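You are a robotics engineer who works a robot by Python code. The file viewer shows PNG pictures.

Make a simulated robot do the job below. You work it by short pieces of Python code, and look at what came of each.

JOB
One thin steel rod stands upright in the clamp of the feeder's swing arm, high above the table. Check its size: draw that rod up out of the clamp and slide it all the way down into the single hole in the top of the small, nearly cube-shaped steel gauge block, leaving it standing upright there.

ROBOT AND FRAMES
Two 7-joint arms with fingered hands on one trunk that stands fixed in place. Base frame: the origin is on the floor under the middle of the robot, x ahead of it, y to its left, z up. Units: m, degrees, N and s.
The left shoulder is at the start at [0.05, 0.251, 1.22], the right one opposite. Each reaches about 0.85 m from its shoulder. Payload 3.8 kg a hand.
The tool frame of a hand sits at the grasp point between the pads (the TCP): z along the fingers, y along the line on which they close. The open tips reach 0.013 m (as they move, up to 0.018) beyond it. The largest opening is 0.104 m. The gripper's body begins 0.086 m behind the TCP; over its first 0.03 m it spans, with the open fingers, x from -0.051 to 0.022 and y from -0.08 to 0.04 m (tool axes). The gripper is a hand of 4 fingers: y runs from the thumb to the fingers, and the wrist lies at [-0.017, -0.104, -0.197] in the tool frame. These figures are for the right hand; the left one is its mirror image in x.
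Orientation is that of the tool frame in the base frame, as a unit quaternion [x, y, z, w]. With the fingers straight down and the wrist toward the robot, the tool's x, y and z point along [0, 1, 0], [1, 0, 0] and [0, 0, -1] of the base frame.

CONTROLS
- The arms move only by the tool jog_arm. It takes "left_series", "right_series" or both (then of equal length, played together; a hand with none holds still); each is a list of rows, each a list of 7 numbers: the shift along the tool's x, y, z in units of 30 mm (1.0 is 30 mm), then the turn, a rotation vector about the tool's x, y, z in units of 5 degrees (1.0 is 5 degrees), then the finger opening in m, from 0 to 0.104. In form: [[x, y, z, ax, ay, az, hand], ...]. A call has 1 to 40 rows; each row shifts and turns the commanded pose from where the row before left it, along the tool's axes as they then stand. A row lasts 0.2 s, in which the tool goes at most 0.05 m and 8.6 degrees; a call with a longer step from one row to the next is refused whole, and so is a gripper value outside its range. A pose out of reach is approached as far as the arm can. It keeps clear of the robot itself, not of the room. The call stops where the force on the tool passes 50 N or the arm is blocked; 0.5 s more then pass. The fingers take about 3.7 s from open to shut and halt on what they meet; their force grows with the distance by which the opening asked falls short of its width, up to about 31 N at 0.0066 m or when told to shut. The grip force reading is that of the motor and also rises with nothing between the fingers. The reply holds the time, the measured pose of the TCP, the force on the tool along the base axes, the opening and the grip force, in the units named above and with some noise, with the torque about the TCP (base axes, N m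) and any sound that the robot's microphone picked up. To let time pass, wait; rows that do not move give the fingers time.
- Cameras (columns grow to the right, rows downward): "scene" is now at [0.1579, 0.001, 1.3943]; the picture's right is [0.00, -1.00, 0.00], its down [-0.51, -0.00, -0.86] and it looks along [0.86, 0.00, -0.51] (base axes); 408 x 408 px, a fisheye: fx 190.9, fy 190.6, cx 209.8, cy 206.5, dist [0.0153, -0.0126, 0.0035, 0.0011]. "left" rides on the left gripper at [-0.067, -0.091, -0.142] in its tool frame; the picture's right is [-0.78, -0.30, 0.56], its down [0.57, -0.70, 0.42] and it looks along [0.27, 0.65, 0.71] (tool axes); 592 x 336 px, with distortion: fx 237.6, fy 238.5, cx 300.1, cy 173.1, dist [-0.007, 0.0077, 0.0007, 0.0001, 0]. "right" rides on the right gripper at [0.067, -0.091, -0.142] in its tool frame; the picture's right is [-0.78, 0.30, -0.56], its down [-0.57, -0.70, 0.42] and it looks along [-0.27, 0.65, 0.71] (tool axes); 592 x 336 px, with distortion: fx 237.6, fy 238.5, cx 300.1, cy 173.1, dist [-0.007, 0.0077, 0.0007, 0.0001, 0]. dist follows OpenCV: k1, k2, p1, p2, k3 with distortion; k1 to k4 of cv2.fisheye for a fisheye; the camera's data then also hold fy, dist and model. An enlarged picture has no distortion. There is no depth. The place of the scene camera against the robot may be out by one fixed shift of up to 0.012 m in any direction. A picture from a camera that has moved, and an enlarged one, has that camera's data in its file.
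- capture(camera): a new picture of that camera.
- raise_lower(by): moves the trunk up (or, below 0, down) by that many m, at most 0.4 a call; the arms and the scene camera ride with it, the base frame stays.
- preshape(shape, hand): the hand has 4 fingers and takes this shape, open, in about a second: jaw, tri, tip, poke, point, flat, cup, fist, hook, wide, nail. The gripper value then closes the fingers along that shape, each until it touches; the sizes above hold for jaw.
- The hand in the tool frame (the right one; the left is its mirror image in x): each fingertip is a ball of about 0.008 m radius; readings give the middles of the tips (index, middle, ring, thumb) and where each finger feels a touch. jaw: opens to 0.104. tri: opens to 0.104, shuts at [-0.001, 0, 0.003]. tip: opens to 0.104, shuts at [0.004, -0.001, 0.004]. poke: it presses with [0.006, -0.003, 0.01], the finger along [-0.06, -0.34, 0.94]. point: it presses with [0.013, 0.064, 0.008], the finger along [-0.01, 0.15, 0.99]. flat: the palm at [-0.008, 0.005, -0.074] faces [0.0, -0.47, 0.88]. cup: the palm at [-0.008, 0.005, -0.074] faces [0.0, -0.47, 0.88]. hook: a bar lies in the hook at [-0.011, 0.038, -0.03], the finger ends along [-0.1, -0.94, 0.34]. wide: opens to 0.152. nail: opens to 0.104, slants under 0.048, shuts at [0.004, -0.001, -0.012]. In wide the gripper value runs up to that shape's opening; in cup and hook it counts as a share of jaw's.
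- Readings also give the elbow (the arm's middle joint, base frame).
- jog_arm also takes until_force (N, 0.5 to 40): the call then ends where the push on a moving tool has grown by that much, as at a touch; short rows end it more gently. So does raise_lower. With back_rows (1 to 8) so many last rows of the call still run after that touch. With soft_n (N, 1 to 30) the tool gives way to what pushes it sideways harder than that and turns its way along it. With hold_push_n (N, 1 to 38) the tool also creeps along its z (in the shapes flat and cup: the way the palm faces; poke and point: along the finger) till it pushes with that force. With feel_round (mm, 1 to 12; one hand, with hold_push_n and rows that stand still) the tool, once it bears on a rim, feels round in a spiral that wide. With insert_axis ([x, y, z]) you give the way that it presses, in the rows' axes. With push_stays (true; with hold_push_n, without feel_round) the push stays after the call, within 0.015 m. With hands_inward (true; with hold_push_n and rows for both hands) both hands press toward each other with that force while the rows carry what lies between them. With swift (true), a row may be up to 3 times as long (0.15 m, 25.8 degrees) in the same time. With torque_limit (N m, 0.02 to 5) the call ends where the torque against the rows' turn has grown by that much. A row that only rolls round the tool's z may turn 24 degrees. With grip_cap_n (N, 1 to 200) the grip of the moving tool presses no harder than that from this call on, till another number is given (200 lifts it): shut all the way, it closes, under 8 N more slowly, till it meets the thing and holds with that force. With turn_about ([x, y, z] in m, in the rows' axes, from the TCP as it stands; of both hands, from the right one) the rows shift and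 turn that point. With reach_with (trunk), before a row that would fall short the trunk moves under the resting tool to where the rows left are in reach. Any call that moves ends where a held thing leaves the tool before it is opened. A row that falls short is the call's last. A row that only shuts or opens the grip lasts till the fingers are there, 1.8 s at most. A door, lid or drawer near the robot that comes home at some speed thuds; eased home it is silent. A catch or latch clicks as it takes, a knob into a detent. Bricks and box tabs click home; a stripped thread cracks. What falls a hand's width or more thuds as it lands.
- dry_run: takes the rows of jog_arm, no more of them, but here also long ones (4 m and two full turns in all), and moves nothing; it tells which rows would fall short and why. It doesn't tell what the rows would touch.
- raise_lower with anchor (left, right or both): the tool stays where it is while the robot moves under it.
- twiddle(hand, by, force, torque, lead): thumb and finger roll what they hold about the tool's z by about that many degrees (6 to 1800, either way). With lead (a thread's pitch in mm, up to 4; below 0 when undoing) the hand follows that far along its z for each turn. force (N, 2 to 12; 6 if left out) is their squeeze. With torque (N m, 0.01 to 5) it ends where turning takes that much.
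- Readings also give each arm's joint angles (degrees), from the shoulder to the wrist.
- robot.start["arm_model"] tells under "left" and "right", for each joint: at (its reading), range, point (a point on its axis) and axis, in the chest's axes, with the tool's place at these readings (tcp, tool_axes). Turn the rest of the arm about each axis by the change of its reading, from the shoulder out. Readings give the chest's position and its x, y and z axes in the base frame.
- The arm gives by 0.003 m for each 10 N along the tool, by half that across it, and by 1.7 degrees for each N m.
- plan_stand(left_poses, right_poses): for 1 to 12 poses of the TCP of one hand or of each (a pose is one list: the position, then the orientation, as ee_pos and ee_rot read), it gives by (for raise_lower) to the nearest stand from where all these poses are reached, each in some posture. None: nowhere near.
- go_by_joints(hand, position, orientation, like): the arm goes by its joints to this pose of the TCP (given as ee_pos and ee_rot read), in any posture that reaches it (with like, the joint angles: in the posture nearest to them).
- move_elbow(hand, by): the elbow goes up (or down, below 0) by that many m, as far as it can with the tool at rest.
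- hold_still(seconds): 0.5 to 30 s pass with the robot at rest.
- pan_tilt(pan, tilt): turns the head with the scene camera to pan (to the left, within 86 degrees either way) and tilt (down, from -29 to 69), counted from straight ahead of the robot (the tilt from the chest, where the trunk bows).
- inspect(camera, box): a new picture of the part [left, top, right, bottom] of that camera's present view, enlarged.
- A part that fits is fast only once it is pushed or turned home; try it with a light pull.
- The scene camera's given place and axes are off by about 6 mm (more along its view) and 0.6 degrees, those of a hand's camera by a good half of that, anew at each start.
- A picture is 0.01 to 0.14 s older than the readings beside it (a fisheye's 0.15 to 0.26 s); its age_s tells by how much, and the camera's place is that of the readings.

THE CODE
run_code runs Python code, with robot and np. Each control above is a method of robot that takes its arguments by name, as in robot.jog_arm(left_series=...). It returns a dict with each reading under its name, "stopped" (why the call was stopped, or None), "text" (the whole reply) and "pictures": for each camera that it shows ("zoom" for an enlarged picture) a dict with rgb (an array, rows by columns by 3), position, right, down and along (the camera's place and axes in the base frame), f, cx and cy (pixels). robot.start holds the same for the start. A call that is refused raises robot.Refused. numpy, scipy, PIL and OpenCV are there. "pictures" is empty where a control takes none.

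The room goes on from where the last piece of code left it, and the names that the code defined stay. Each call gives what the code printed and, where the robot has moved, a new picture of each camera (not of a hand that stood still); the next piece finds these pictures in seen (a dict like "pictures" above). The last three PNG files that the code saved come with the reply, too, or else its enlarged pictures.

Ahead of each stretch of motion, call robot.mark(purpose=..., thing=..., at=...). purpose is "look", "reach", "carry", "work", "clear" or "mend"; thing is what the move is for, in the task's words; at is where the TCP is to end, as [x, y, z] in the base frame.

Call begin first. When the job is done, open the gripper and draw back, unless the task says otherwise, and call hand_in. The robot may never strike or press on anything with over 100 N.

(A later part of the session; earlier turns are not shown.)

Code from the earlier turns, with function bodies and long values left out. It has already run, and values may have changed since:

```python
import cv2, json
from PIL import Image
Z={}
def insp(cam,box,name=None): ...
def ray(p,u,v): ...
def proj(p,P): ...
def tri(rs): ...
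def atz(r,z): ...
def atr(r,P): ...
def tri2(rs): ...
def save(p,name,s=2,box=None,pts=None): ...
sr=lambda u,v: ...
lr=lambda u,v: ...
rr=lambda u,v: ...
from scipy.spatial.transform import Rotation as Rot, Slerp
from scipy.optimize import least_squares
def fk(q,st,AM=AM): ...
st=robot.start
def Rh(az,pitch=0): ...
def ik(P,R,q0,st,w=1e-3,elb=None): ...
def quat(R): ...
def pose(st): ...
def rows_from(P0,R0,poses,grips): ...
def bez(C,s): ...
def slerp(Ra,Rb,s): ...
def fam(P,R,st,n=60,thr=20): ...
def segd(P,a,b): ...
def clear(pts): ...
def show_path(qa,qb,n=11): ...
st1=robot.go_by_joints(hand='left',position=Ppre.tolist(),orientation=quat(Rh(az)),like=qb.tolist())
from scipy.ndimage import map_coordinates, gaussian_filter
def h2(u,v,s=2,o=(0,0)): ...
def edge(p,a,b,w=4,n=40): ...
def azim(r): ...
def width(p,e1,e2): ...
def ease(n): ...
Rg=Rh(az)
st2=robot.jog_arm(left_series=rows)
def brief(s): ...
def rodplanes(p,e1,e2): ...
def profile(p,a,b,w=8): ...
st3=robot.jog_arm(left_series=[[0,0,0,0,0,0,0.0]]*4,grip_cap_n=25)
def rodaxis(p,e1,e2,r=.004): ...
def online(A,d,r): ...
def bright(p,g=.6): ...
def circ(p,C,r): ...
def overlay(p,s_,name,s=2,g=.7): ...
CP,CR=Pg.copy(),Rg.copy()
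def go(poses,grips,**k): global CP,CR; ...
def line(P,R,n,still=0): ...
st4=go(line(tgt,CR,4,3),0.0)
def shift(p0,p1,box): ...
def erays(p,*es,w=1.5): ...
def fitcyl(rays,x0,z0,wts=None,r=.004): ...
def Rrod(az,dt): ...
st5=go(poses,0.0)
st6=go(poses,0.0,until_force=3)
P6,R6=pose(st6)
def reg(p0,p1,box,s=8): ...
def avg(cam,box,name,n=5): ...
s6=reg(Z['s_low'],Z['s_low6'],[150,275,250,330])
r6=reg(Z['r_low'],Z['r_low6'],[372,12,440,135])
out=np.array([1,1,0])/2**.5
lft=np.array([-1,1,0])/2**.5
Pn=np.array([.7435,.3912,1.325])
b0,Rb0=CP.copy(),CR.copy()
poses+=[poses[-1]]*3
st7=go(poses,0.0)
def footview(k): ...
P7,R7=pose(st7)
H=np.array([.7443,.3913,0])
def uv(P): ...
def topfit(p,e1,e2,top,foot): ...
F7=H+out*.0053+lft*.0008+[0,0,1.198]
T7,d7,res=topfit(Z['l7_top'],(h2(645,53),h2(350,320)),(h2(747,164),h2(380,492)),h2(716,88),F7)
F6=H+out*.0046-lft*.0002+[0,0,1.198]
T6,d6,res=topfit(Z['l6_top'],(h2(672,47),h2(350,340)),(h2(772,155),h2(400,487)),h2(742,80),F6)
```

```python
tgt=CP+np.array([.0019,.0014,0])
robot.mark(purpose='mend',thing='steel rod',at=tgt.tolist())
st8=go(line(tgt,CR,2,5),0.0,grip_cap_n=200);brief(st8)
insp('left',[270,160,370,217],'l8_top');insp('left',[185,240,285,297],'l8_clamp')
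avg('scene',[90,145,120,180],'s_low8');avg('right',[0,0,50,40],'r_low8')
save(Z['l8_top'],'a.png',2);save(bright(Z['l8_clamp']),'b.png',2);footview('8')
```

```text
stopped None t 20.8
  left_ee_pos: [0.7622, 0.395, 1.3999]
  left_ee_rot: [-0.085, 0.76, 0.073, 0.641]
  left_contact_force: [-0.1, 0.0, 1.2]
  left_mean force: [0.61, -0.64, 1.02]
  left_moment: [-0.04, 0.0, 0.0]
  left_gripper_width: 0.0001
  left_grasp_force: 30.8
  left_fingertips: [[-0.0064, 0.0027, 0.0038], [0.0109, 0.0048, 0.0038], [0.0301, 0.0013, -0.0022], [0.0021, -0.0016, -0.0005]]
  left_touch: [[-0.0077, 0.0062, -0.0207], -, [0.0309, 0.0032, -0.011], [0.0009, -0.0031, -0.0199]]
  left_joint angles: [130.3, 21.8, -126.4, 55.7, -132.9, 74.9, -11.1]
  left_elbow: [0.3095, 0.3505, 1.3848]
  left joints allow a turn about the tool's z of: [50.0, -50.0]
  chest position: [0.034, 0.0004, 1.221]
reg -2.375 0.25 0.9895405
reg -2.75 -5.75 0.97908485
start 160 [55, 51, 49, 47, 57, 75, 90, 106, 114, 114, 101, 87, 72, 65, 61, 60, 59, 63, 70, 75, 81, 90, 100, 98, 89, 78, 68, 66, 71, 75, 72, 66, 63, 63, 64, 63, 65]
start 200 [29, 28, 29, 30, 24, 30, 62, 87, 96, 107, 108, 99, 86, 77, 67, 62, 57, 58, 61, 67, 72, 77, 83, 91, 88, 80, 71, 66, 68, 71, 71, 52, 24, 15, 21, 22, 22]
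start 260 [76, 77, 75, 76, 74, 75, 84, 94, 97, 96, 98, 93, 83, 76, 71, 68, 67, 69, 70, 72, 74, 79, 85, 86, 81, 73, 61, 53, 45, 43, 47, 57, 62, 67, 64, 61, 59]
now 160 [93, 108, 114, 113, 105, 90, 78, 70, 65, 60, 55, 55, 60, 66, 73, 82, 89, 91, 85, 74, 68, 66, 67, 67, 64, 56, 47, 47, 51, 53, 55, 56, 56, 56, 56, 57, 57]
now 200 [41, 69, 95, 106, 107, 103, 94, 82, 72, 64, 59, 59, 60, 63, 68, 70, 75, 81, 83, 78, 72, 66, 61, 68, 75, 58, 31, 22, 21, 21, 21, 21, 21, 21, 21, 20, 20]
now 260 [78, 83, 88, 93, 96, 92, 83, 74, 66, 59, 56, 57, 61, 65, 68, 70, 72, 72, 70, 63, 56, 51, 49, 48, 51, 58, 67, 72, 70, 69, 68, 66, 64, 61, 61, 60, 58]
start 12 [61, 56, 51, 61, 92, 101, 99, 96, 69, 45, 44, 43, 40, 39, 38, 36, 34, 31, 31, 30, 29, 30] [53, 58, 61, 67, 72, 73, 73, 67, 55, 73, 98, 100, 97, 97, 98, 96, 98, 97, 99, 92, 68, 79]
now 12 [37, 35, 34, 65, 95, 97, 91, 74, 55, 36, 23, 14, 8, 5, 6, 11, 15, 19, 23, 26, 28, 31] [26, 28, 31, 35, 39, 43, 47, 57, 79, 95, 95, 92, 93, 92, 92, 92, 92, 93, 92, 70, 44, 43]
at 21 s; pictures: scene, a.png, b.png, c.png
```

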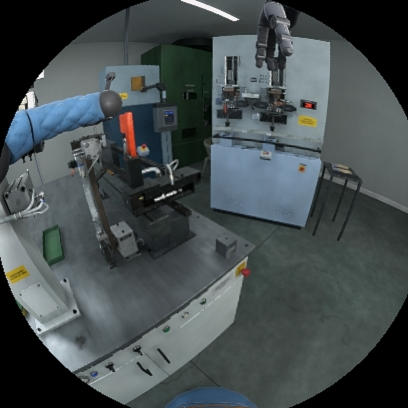

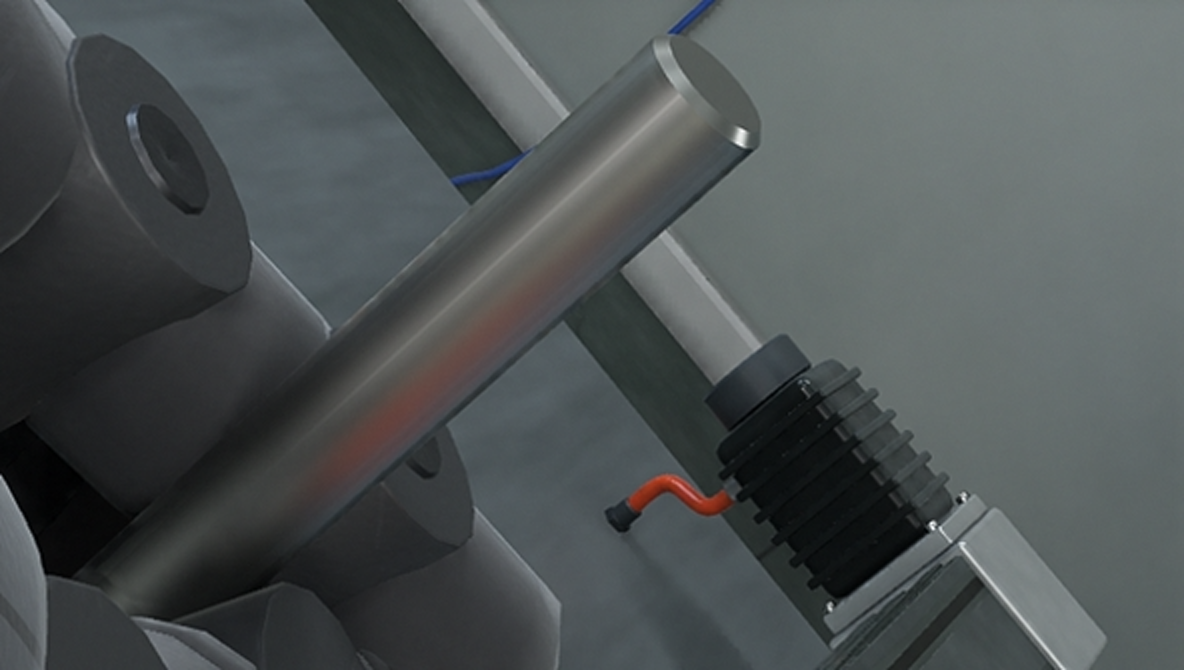

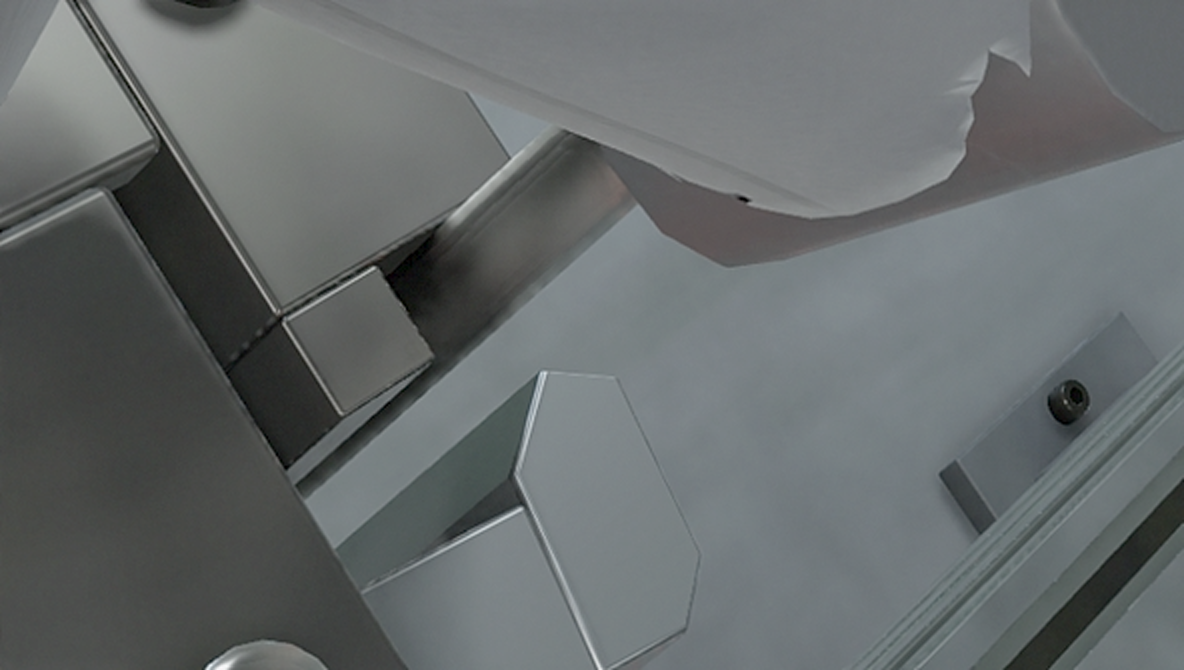

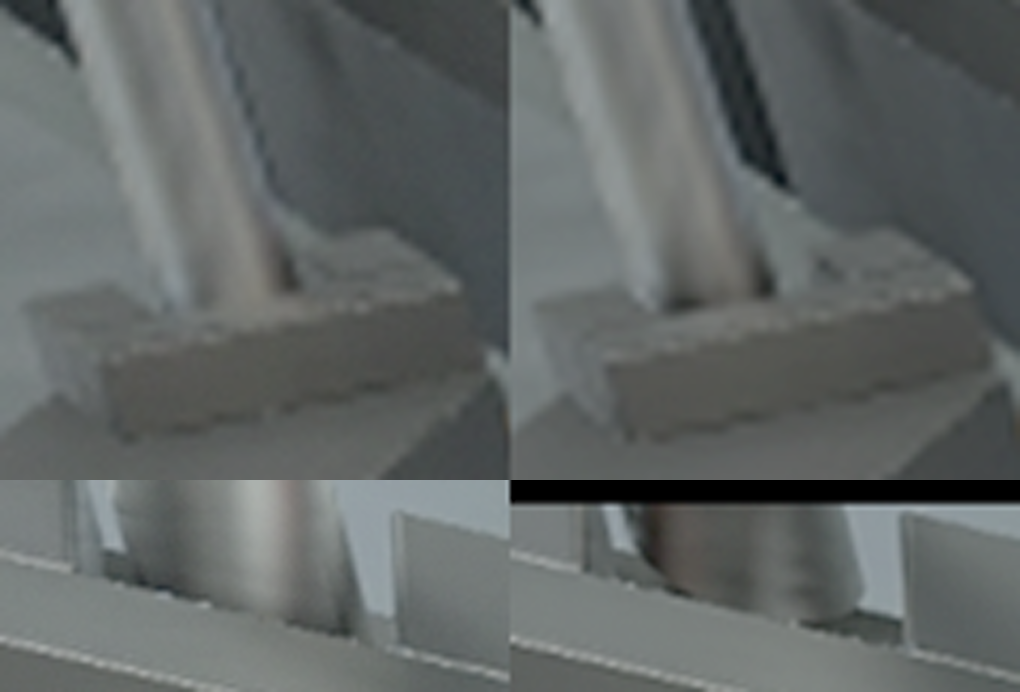

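```python
Pn=np.array([.745,.392,1.325]);b0,Rb0=CP.copy(),CR.copy()
poses=[]
for ang,dz,du in [(0,.0008,-.0003),(.1,.0018,-.0006),(.4,.0027,-.0008),(.9,.003,-.0008),(1.3,.003,-.0008)]:
    Q=Rot.from_rotvec(lft*np.radians(ang)).as_matrix()
    poses.append((Pn+Q@(b0-Pn)+[0,0,dz]+lft*du-out*.001*ang/1.3,Q@Rb0))
poses+=[poses[-1]]*3
robot.mark(purpose='mend',thing='steel rod',at=poses[-1][0].tolist())
st9=go(poses,0.0);brief(st9)
insp('left',[270,160,370,217],'l9_top');insp('left',[185,240,285,297],'l9_clamp')
avg('scene',[90,145,120,180],'s_low9');avg('right',[0,0,50,40],'r_low9')
save(Z['l9_top'],'a.png',2);save(bright(Z['l9_clamp']),'b.png',2);footview('9')
```

```text
stopped None t 22.5
  left_ee_pos: [0.7648, 0.3937, 1.4022]
  left_ee_rot: [-0.091, 0.766, 0.068, 0.632]
  left_contact_force: [0.6, 0.3, -1.5]
  left_mean force: [0.01, 0.17, -1.09]
  left_moment: [0.0, -0.02, 0.0]
  left_gripper_width: 0.0001
  left_grasp_force: 31.2
  left_fingertips: [[-0.0066, 0.0011, 0.0043], [0.0109, 0.0048, 0.0038], [0.0301, 0.0013, -0.0022], [0.003, -0.0009, 0.0003]]
  left_touch: [[-0.0084, 0.0052, -0.0214], -, [0.0303, 0.0047, -0.0122], [0.0008, -0.0031, -0.0192]]
  left_joint angles: [130.0, 21.0, -125.5, 53.2, -131.1, 74.7, -13.4]
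  left_elbow: [0.3116, 0.3445, 1.385]
  left joints allow a turn about the tool's z of: [50.0, -40.0]
  chest position: [0.0342, 0.0007, 1.2209]
reg -2.625 -0.25 0.9903666
reg -2.625 -4.875 0.9933641
start 160 [55, 51, 49, 47, 57, 75, 90, 106, 114, 114, 101, 87, 72, 65, 61, 60, 59, 63, 70, 75, 81, 90, 100, 98, 89, 78, 68, 66, 71, 75, 72, 66, 63, 63, 64, 63, 65]
start 200 [29, 28, 29, 30, 24, 30, 62, 87, 96, 107, 108, 99, 86, 77, 67, 62, 57, 58, 61, 67, 72, 77, 83, 91, 88, 80, 71, 66, 68, 71, 71, 52, 24, 15, 21, 22, 22]
start 260 [76, 77, 75, 76, 74, 75, 84, 94, 97, 96, 98, 93, 83, 76, 71, 68, 67, 69, 70, 72, 74, 79, 85, 86, 81, 73, 61, 53, 45, 43, 47, 57, 62, 67, 64, 61, 59]
now 160 [74, 94, 105, 117, 125, 115, 95, 82, 73, 67, 62, 60, 60, 64, 73, 82, 91, 101, 103, 91, 77, 67, 65, 68, 70, 63, 50, 45, 50, 53, 55, 56, 57, 57, 57, 57, 57]
now 200 [23, 47, 88, 112, 114, 113, 106, 89, 75, 66, 62, 61, 61, 65, 71, 74, 78, 86, 93, 92, 83, 72, 66, 67, 73, 69, 51, 30, 18, 17, 21, 21, 22, 22, 21, 20, 21]
now 260 [76, 81, 89, 99, 106, 101, 90, 79, 71, 68, 70, 74, 79, 83, 85, 86, 89, 94, 93, 85, 73, 62, 55, 49, 47, 53, 66, 73, 71, 70, 69, 67, 66, 64, 63, 62, 61]
start 12 [61, 56, 51, 61, 92, 101, 99, 96, 69, 45, 44, 43, 40, 39, 38, 36, 34, 31, 31, 30, 29, 30] [53, 58, 61, 67, 72, 73, 73, 67, 55, 73, 98, 100, 97, 97, 98, 96, 98, 97, 99, 92, 68, 79]
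now 12 [13, 7, 6, 11, 13, 15, 15, 15, 16, 16, 17, 18, 19, 20, 21, 21, 20, 21, 20, 20, 21, 23] [38, 52, 79, 93, 92, 90, 90, 90, 90, 90, 90, 90, 90, 90, 90, 90, 90, 91, 91, 81, 64, 65]
at 23 s; pictures: scene, a.png, b.png, c.png
```

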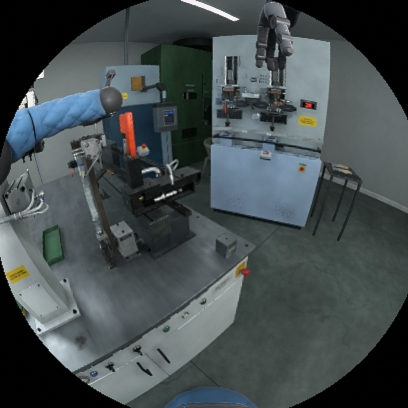

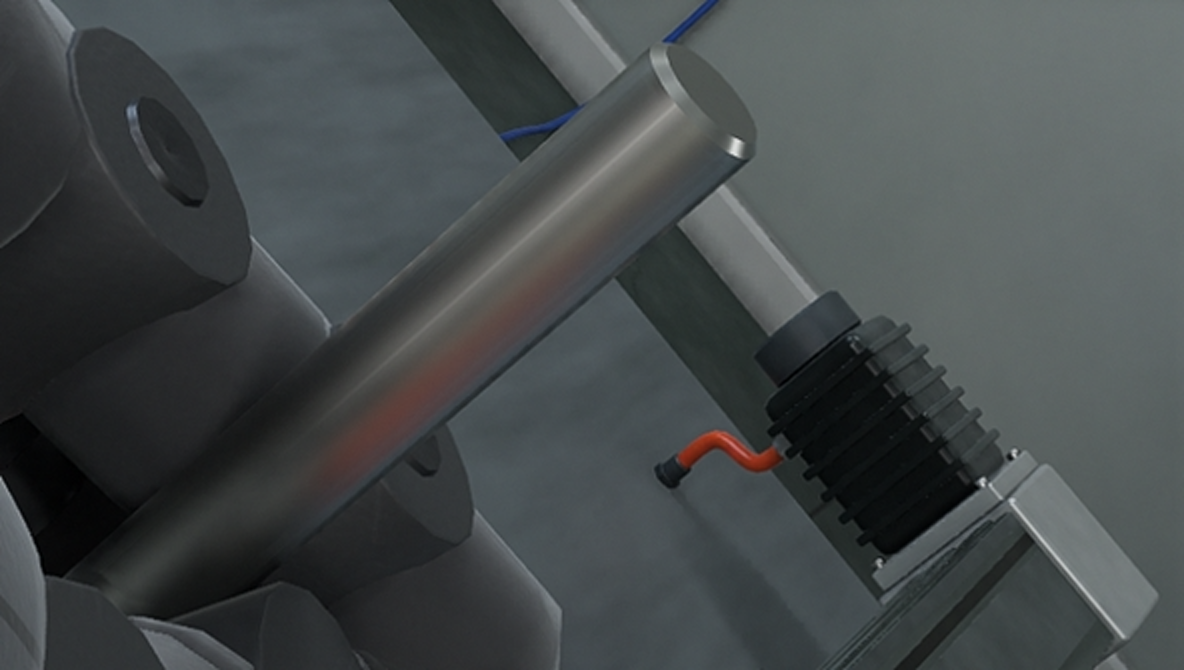

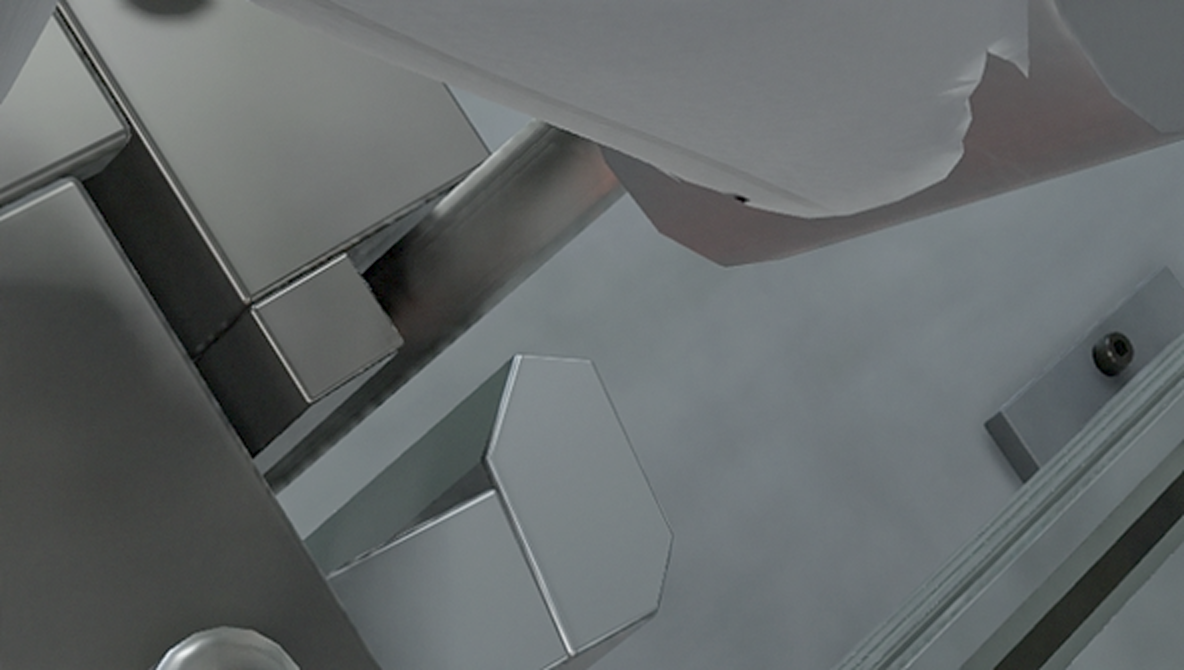

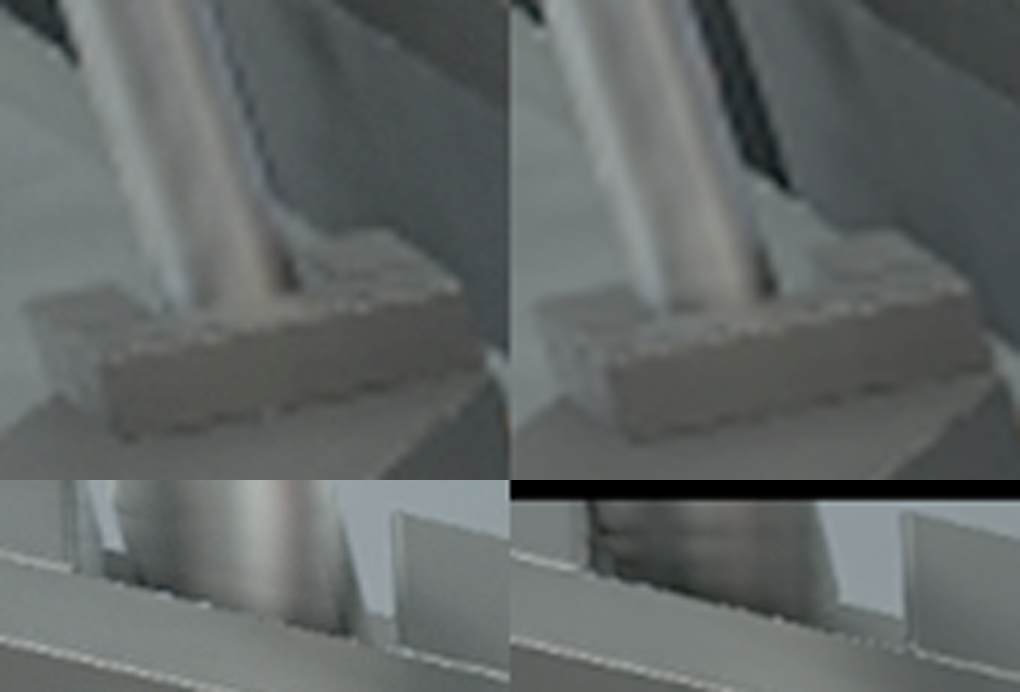

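```python
P9,R9=pose(st9)
avg('left',[270,160,370,217],'l9_top',6)
F9=H+out*.001+lft*.0013+[0,0,1.200]
T9,d9,res=topfit(Z['l9_top'],(h2(640,57),h2(345,321)),(h2(742,168),h2(380,489)),h2(711,92),F9);print(uv(T9),res,'notch',uv(T9-d9*.124),'tool',R9.T@(T9-P9),R9.T@d9,R9.T@(T9-d9*.046-P9))
print(CP,P9)
for i in range(5):
    p=robot.capture(camera='left')['pictures']['left'];print(p['position'],p['along'])
print(P9+R9@[-.067,-.091,-.142])
```

```text
[  -1.1    0.7 1452. ] [-0.0403  0.04   -0.1186  0.1293] notch [   0.1    0.8 1328. ] tool [-0.0452  0.0012 -0.0285] [-0.9821 -0.0197 -0.1872] [ 0.      0.0021 -0.0199]
[0.7636 0.3945 1.4032] [0.7648 0.3937 1.4022]
[0.6622 0.279  1.4968] [ 0.4896  0.7718 -0.4057]
[0.6622 0.279  1.4968] [ 0.4896  0.7718 -0.4057]
[0.6622 0.279  1.4968] [ 0.4896  0.7718 -0.4057]
[0.6622 0.279  1.4968] [ 0.4896  0.7718 -0.4057]
[0.6622 0.279  1.4968] [ 0.4896  0.7718 -0.4057]
[0.6618 0.2775 1.4961]
at 23 s; pictures: 132_zoom.png, 133_zoom.png, 134_zoom.png
```

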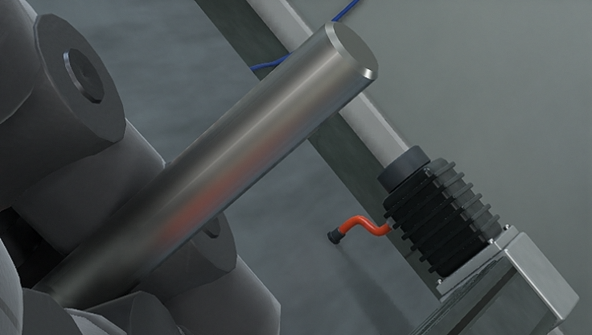

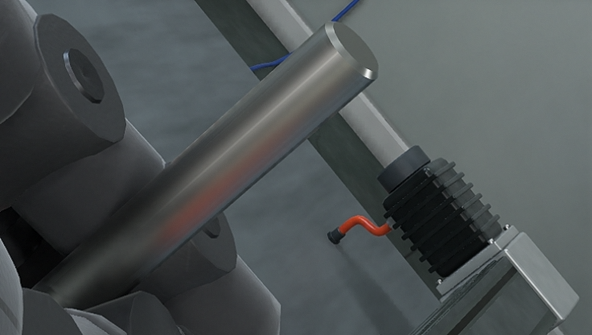

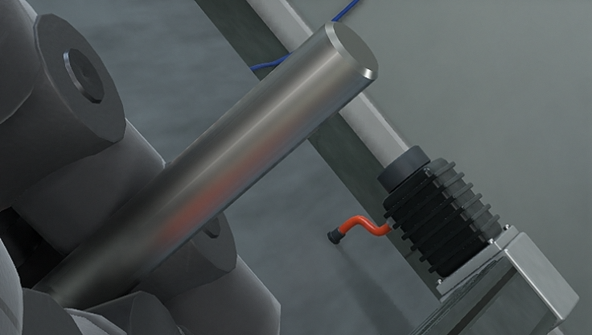

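```python
b0,Rb0=CP.copy(),CR.copy()
poses=[]
for ang,dz,dv in [(0,-.0008,-.0003),(0,-.0016,-.0006),(.1,-.0022,-.0008),(.25,-.0025,-.0009),(.35,-.0025,-.001)]:
    Q=Rot.from_rotvec(-out*np.radians(ang)).as_matrix()
    poses.append((F9+Q@(b0-F9)+[0,0,dz]+out*dv,Q@Rb0))
print(uv(poses[-1][0])-uv(b0))
poses+=[poses[-1]]*7
robot.mark(purpose='mend',thing='steel rod',at=poses[-1][0].tolist())
st10=go(poses,[0]*7+[.014]*5);brief(st10)
insp('left',[270,160,370,217],'l10_top');insp('left',[185,240,285,297],'l10_clamp')
avg('scene',[90,145,120,180],'s_low10');avg('right',[0,0,50,40],'r_low10')
overlay(Z['l10_top'],st10,'a.png',g=1);save(bright(Z['l10_clamp']),'b.png',2);footview('10')
```

```text
[ 1.2 -1.  -2.4]
stopped None t 25.8
  left_ee_pos: [0.7622, 0.3958, 1.4001]
  left_ee_rot: [-0.091, 0.767, 0.067, 0.631]
  left_contact_force: [0.5, -0.1, 0.1]
  left_mean force: [0.18, -0.01, 0.22]
  left_moment: [0.01, 0.03, -0.01]
  left_gripper_width: 0.0142
  left_grasp_force: 0.0
  left_fingertips: [[-0.0076, 0.0147, 0.0043], [0.0113, 0.0137, 0.0043], [0.0306, 0.0156, 0.0001], [-0.0001, -0.0149, 0.0035]]
  left_joint angles: [130.4, 21.7, -125.6, 55.0, -131.4, 75.3, -12.6]
  left_elbow: [0.3075, 0.3473, 1.388]
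  left joints allow a turn about the tool's z of: [50.0, -40.0]
  chest position: [0.0341, 0.0006, 1.221]
reg -2.5 0.0 0.9909308
reg -2.125 -5.5 0.992385
start 160 [55, 51, 49, 47, 57, 75, 90, 106, 114, 114, 101, 87, 72, 65, 61, 60, 59, 63, 70, 75, 81, 90, 100, 98, 89, 78, 68, 66, 71, 75, 72, 66, 63, 63, 64, 63, 65]
start 200 [29, 28, 29, 30, 24, 30, 62, 87, 96, 107, 108, 99, 86, 77, 67, 62, 57, 58, 61, 67, 72, 77, 83, 91, 88, 80, 71, 66, 68, 71, 71, 52, 24, 15, 21, 22, 22]
start 260 [76, 77, 75, 76, 74, 75, 84, 94, 97, 96, 98, 93, 83, 76, 71, 68, 67, 69, 70, 72, 74, 79, 85, 86, 81, 73, 61, 53, 45, 43, 47, 57, 62, 67, 64, 61, 59]
now 160 [56, 62, 75, 89, 101, 112, 115, 106, 91, 76, 66, 62, 60, 59, 60, 67, 75, 80, 87, 98, 100, 93, 81, 69, 65, 69, 73, 68, 59, 54, 54, 56, 58, 59, 59, 59, 58]
now 200 [24, 18, 18, 41, 72, 91, 101, 107, 103, 92, 79, 70, 63, 57, 54, 56, 62, 68, 74, 82, 91, 95, 88, 77, 66, 57, 61, 76, 72, 37, 16, 17, 21, 21, 21, 21, 21]
now 260 [75, 76, 74, 78, 86, 91, 93, 97, 98, 91, 82, 74, 68, 66, 65, 67, 70, 72, 75, 80, 86, 88, 83, 73, 63, 56, 54, 52, 53, 63, 71, 71, 66, 64, 63, 62, 61]
start 12 [61, 56, 51, 61, 92, 101, 99, 96, 69, 45, 44, 43, 40, 39, 38, 36, 34, 31, 31, 30, 29, 30] [53, 58, 61, 67, 72, 73, 73, 67, 55, 73, 98, 100, 97, 97, 98, 96, 98, 97, 99, 92, 68, 79]
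now 12 [44, 45, 45, 50, 48, 29, 21, 22, 22, 23, 24, 25, 24, 24, 24, 23, 22, 22, 23, 25, 27, 30] [45, 48, 51, 50, 46, 63, 86, 91, 90, 90, 90, 89, 89, 90, 90, 90, 89, 87, 97, 90, 67, 74]
at 26 s; pictures: scene, left, a.png, b.png, c.png
```

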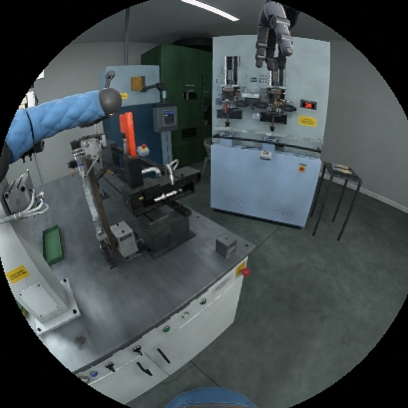

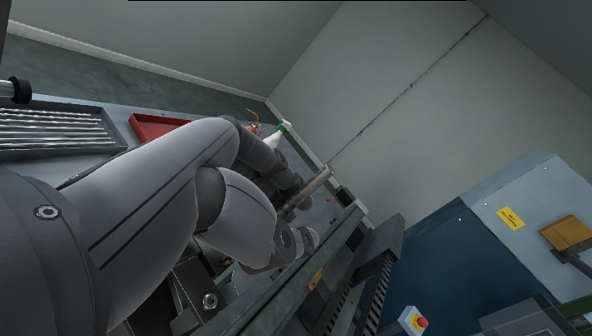

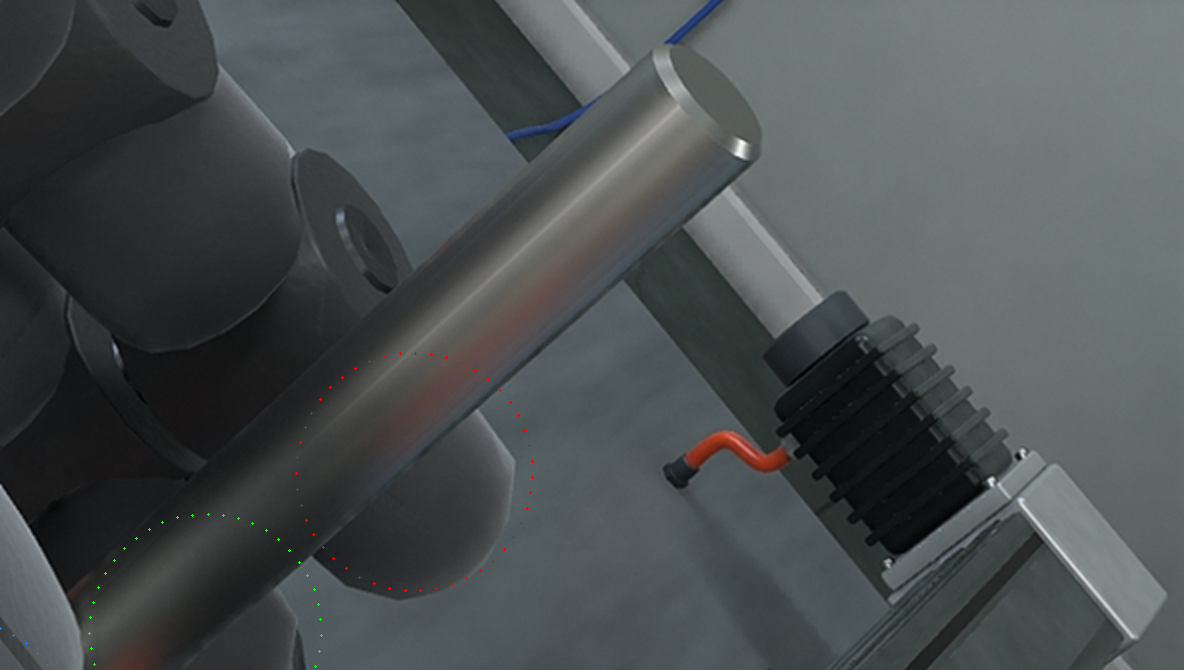

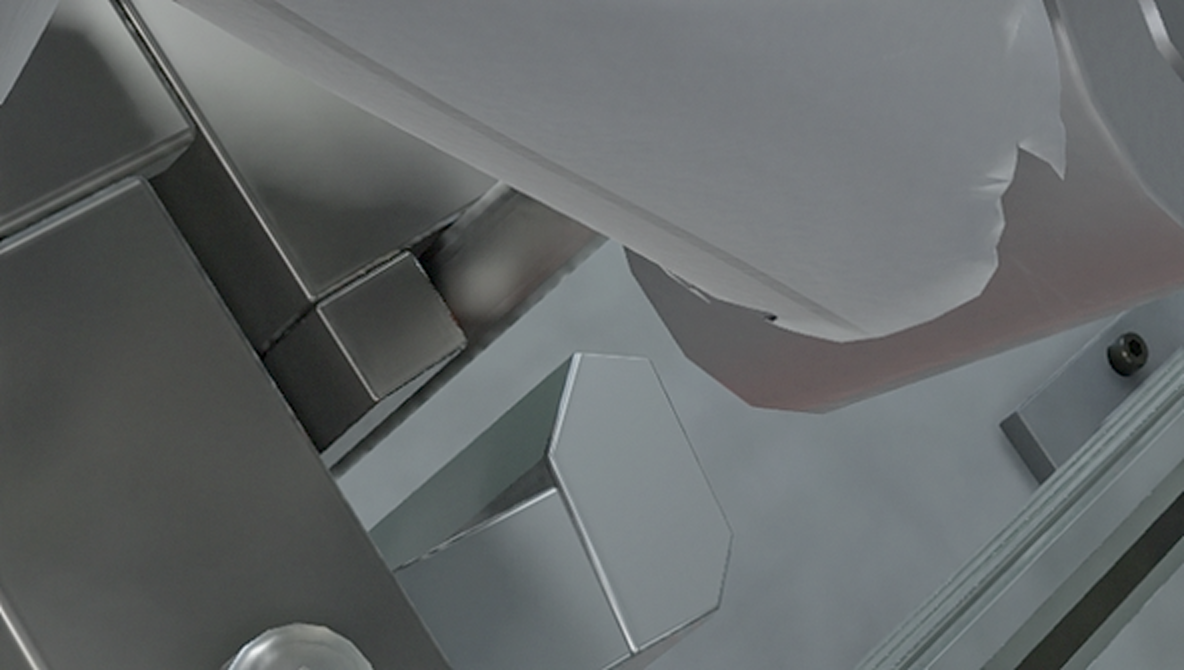

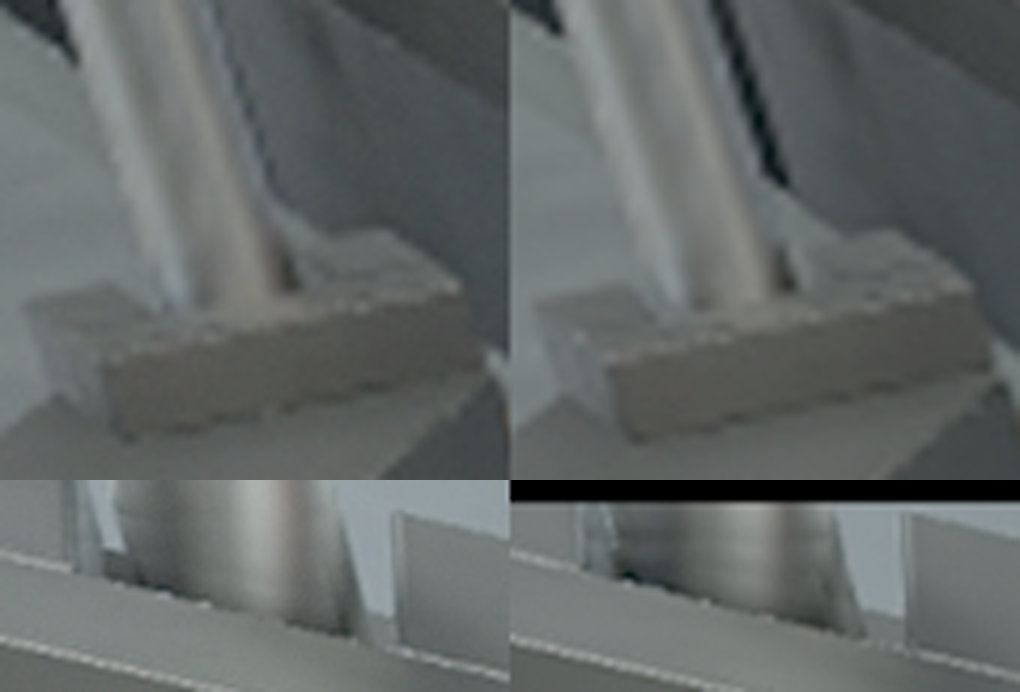

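```python
Prod=H+lft*.0006+out*.0003
Pg=Prod-Rg[:,2]*.0035;Pg[2]=1.40
robot.mark(purpose='mend',thing='steel rod',at=Pg.tolist())
poses=[(CP+(Pg-CP)*s,slerp(CR,Rg,s)) for s in ease(7)]
st11=go(poses,np.linspace(.02,.05,7));brief(st11)
st11=robot.preshape(shape='tri',hand='left');brief(st11)
st12=go([(CP,CR)]*3,.018);brief(st12)
insp('left',[274,175,374,232],'l12_top');overlay(Z['l12_top'],st12,'a.png',g=1)
insp('left',[245,190,345,247],'l12_f');overlay(Z['l12_f'],st12,'b.png')
```

```text
stopped None t 27.7
  left_ee_pos: [0.741, 0.3926, 1.3993]
  left_ee_rot: [-0.078, 0.703, 0.078, 0.703]
  left_contact_force: [0.4, -0.7, 0.2]
  left_moment: [-0.03, 0.01, -0.02]
  left_gripper_width: 0.0488
  left_grasp_force: 0.0
  left_fingertips: [[-0.0096, 0.0327, 0.0034], [0.011, 0.0334, 0.0036], [0.0318, 0.0325, 0.0004], [0.0019, -0.0333, 0.0027]]
  left_joint angles: [132.3, 26.2, -129.1, 69.1, -142.8, 79.4, 4.4]
  left_elbow: [0.2957, 0.3742, 1.3907]
  left joints allow a turn about the tool's z of: [40.0, -360.0]
  chest position: [0.034, 0.0007, 1.221]
stopped None t 28.6
  left_ee_pos: [0.7411, 0.3926, 1.3992]
  left_ee_rot: [-0.078, 0.703, 0.078, 0.702]
  left_contact_force: [0.0, -0.6, 0.2]
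  left_moment: [0.04, 0.01, -0.02]
  left_gripper_width: 0.0962
  left_grasp_force: 0.0
  left_fingertips: [[-0.0125, 0.0563, 0.0039], [0.0113, 0.0598, 0.0044], [0.0303, -0.0054, -0.0502], [-0.0005, -0.059, 0.0002]]
  left_joint angles: [132.3, 26.2, -129.0, 69.1, -142.8, 79.4, 4.4]
  left_elbow: [0.2957, 0.3742, 1.3907]
  chest position: [0.034, 0.0007, 1.221]
stopped None t 31.6
  left_ee_pos: [0.7411, 0.3926, 1.3993]
  left_ee_rot: [-0.078, 0.703, 0.078, 0.702]
  left_contact_force: [0.3, -0.2, -0.4]
  left_mean force: [0.17, -0.14, 0.05]
  left_moment: [-0.02, -0.01, 0.03]
  left_gripper_width: 0.0178
  left_grasp_force: 0.1
  left_fingertips: [[-0.008, 0.0174, 0.0037], [0.011, 0.0168, 0.004], [0.0302, -0.0072, -0.0541], [0.0, -0.018, 0.0036]]
  left_joint angles: [132.3, 26.2, -129.1, 69.1, -142.8, 79.4, 4.4]
  left_elbow: [0.2957, 0.3742, 1.3907]
  left joints allow a turn about the tool's z of: [40.0, -360.0]
  chest position: [0.034, 0.0006, 1.221]
at 32 s; pictures: scene, left, a.png, b.png
```

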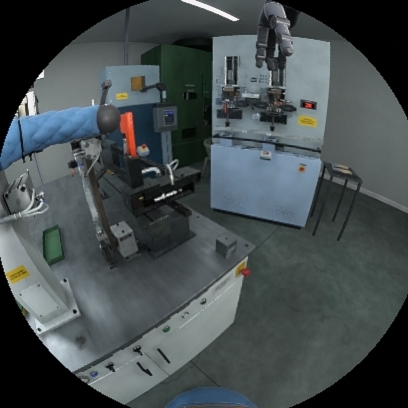

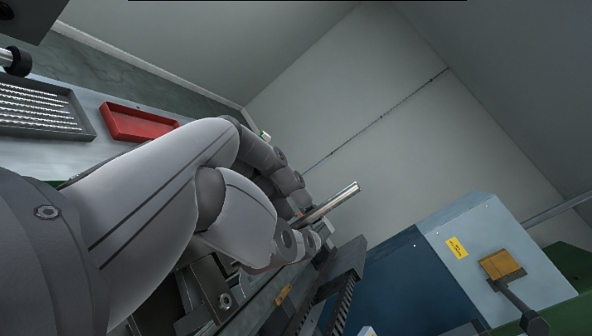

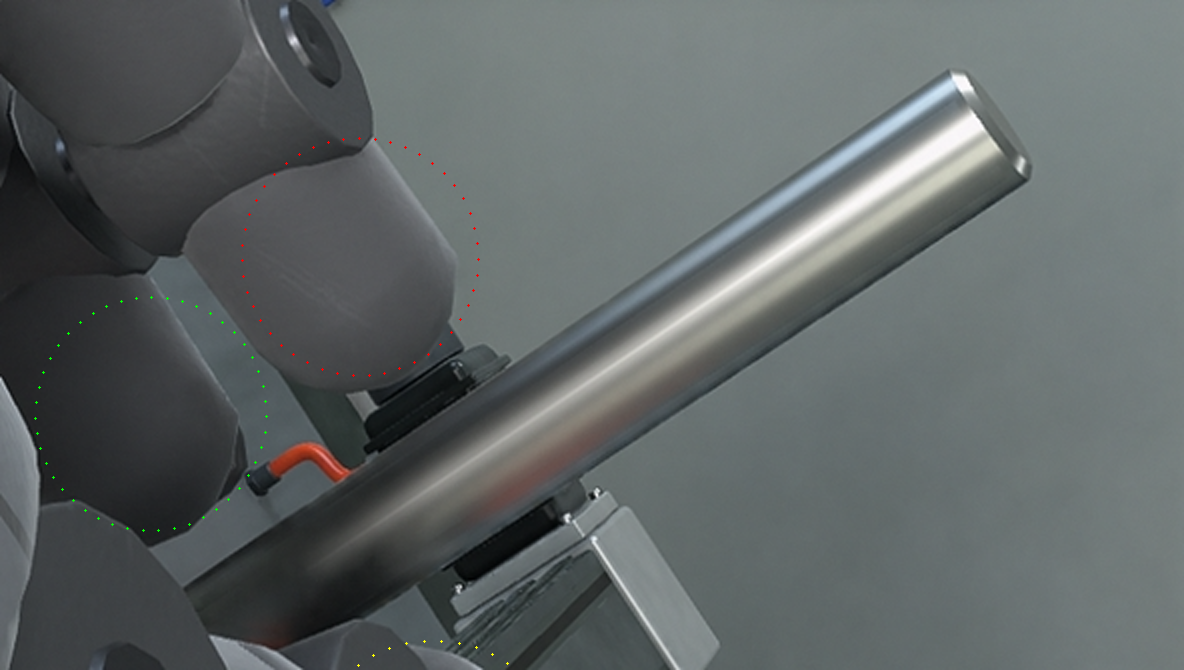

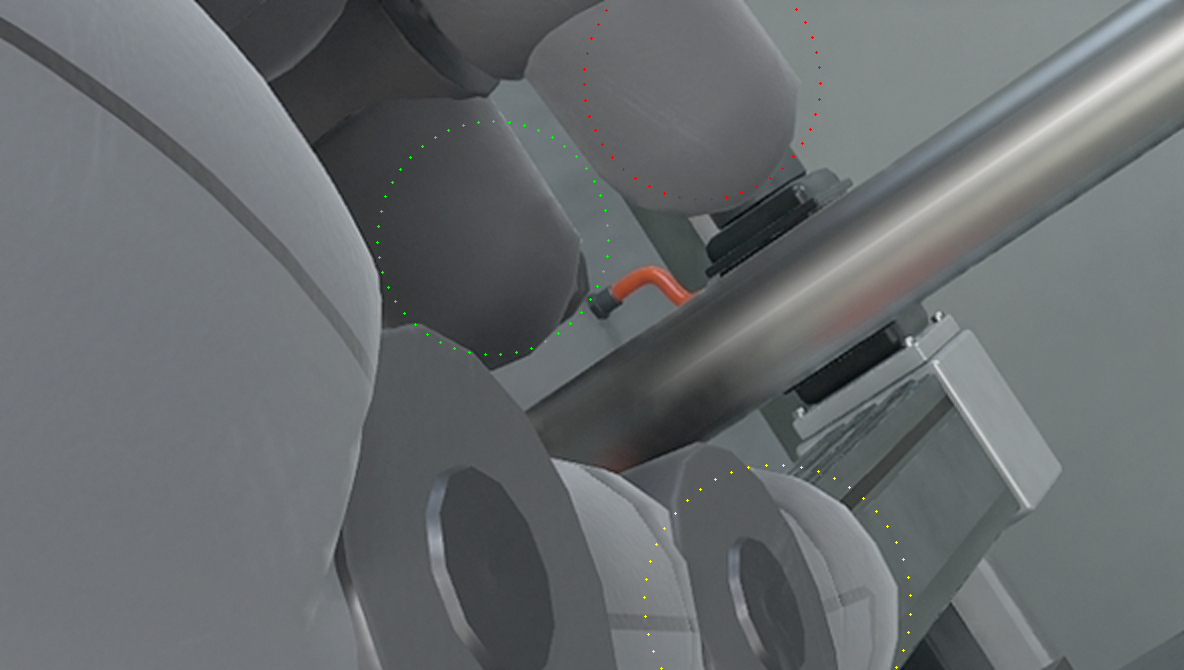

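```python
CAM=np.array([-.067,-.091,-.142])
# camera axes in the tool frame, averaged over earlier pictures
Ms=[];Cs=[]
for k,s_ in [('l1_top',st1),('l2_top',st2),('l3_top',st3),('l4_top',st4),('l5_top',st5),('l6_top',st6),('l7_top',st7),('l8_top',st8),('l9_top',st9),('l10_top',st10),('l12_top',st12),('l_rod',st)]:
    P,R=pose(s_);p=Z[k];Ms.append(R.T@np.stack([p['right'],p['down'],p['along']],1));Cs.append(R.T@(p['position']-P))
MC=Rot.from_matrix(np.mean(Ms,0)).as_matrix();print(np.mean(Cs,0),np.std(Cs,0));CAM=np.mean(Cs,0)
def intool(p):
    q=dict(p);q['position']=CAM;q['right'],q['down'],q['along']=MC.T;return q
def atpose(p,P,R):
    q=dict(p);q['position']=P+R@CAM;q['right'],q['down'],q['along']=(R@MC).T;return q
p=atpose(Z['l12_top'],CP,CR)
w,m=width(p,(h2(935,79),h2(525,360)),(h2(1018,187),h2(600,467)))
D=.004/np.sin(w/2);Q=np.r_[p['position'][:2]+D*np.array([np.cos(m),np.sin(m)]),CP[2]];print('in tool',CR.T@(Q-CP),CP)
p=atpose(Z['l2_top'],CP,CR)
w,m=width(p,(h2(880,71),h2(490,335)),(h2(960,178),h2(580,436)))
D=.004/np.sin(w/2);Q=np.r_[p['position'][:2]+D*np.array([np.cos(m),np.sin(m)]),CP[2]];print('first try, in tool',CR.T@(Q-CP))
```

```text
[-0.0671 -0.0909 -0.1415] [0.0009 0.001  0.0009]
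[[46.085, 46.013], [43.463, 43.436]] 0.05102145822498483 0.056017468455678676 D(8mm) 0.17636290093723123 [0.7485 0.3949]
in tool [-0.      0.0019  0.0084] [0.7407 0.3911 1.4   ]
[[46.924, 46.89], [44.205, 44.184]] 0.06735915192658112 0.06624344939802462 D(8mm) 0.16900880620152609 [0.7416 0.3914]
first try, in tool [-0.      0.0001  0.0009]
at 32 s; pictures: none, as the robot has not moved
```

```python
def prof(p,a,b,w=6):
    im=p['rgb'].astype(float);a=np.array(a,float);b=np.array(b,float)
    t=(b-a)/np.linalg.norm(b-a);nn=np.array([-t[1],t[0]]);ds=np.arange(-w,w+.01,.5)
    for s0,s1 in((0,.2),(.4,.6),(.8,1)):
        S=np.linspace(s0,s1,60);Q=a+(b-a)*S[None,:,None]+ds[:,None,None]*nn
        print('   ',map_coordinates(im.mean(2),[Q[...,1],Q[...,0]],order=1).mean(1).round().astype(int).tolist())
T=[]
for k,es in [('l12_top',[(h2(935,79),h2(525,360)),(h2(1018,187),h2(600,467))]),('l2_top',[(h2(880,71),h2(490,335)),(h2(960,178),h2(580,436))])]:
    for e in es:
        E=edge(Z[k],*e);print(k,E);prof(Z[k],E[0],E[1],4);T.append(profile(Z[k],E[0],E[1]))
Image.fromarray(np.vstack(T)).save('a.png');print(Z['l12_top']['f'],Z['l2_top']['f'])
save(np.hstack([Z['l12_top']['rgb'][20:120,440:540],Z['l2_top']['rgb'][17:117,411:511]]),'b.png',6)
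```

```text
l12_top (array([468.1266,  40.5291]), array([263.0141, 180.8649]), 0.05102145822498483)
    [211, 206, 197, 185, 171, 155, 140, 125, 114, 107, 102, 101, 106, 116, 126, 130, 130]
    [167, 165, 161, 156, 148, 140, 130, 121, 112, 105, 100, 97, 98, 104, 115, 123, 126]
    [108, 107, 105, 104, 102, 99, 97, 94, 92, 90, 89, 88, 88, 92, 101, 111, 117]
l12_top (array([508.8741,  93.4352]), array([298.8949, 231.9734]), 0.056017468455678676)
    [123, 123, 122, 122, 123, 126, 126, 115, 90, 63, 51, 52, 57, 62, 68, 73, 75]
    [116, 116, 116, 117, 118, 120, 120, 110, 89, 67, 56, 56, 59, 64, 69, 73, 76]
    [110, 110, 110, 110, 111, 113, 113, 105, 89, 71, 61, 61, 65, 69, 74, 78, 81]
l2_top (array([439.3057,  34.5937]), array([245.0265, 167.6584]), 0.06735915192658112)
    [144, 130, 117, 107, 100, 96, 95, 100, 109, 117, 120, 119, 119, 118, 118, 118, 118]
    [121, 113, 106, 99, 94, 90, 89, 93, 102, 111, 115, 116, 115, 115, 115, 115, 115]
    [74, 72, 70, 69, 68, 67, 68, 76, 89, 102, 109, 110, 109, 108, 108, 108, 108]
l2_top (array([480.3183,  89.587 ]), array([289.0051, 216.6529]), 0.06624344939802462)
    [114, 115, 115, 115, 116, 118, 118, 107, 86, 63, 51, 51, 54, 58, 62, 66, 68]
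    [109, 109, 109, 109, 110, 113, 111, 100, 79, 59, 49, 49, 52, 56, 61, 65, 68]
    [103, 103, 103, 103, 104, 106, 106, 97, 79, 62, 54, 53, 57, 60, 65, 69, 72]
1400.4 1400.4
at 32 s; pictures: a.png, b.png
```

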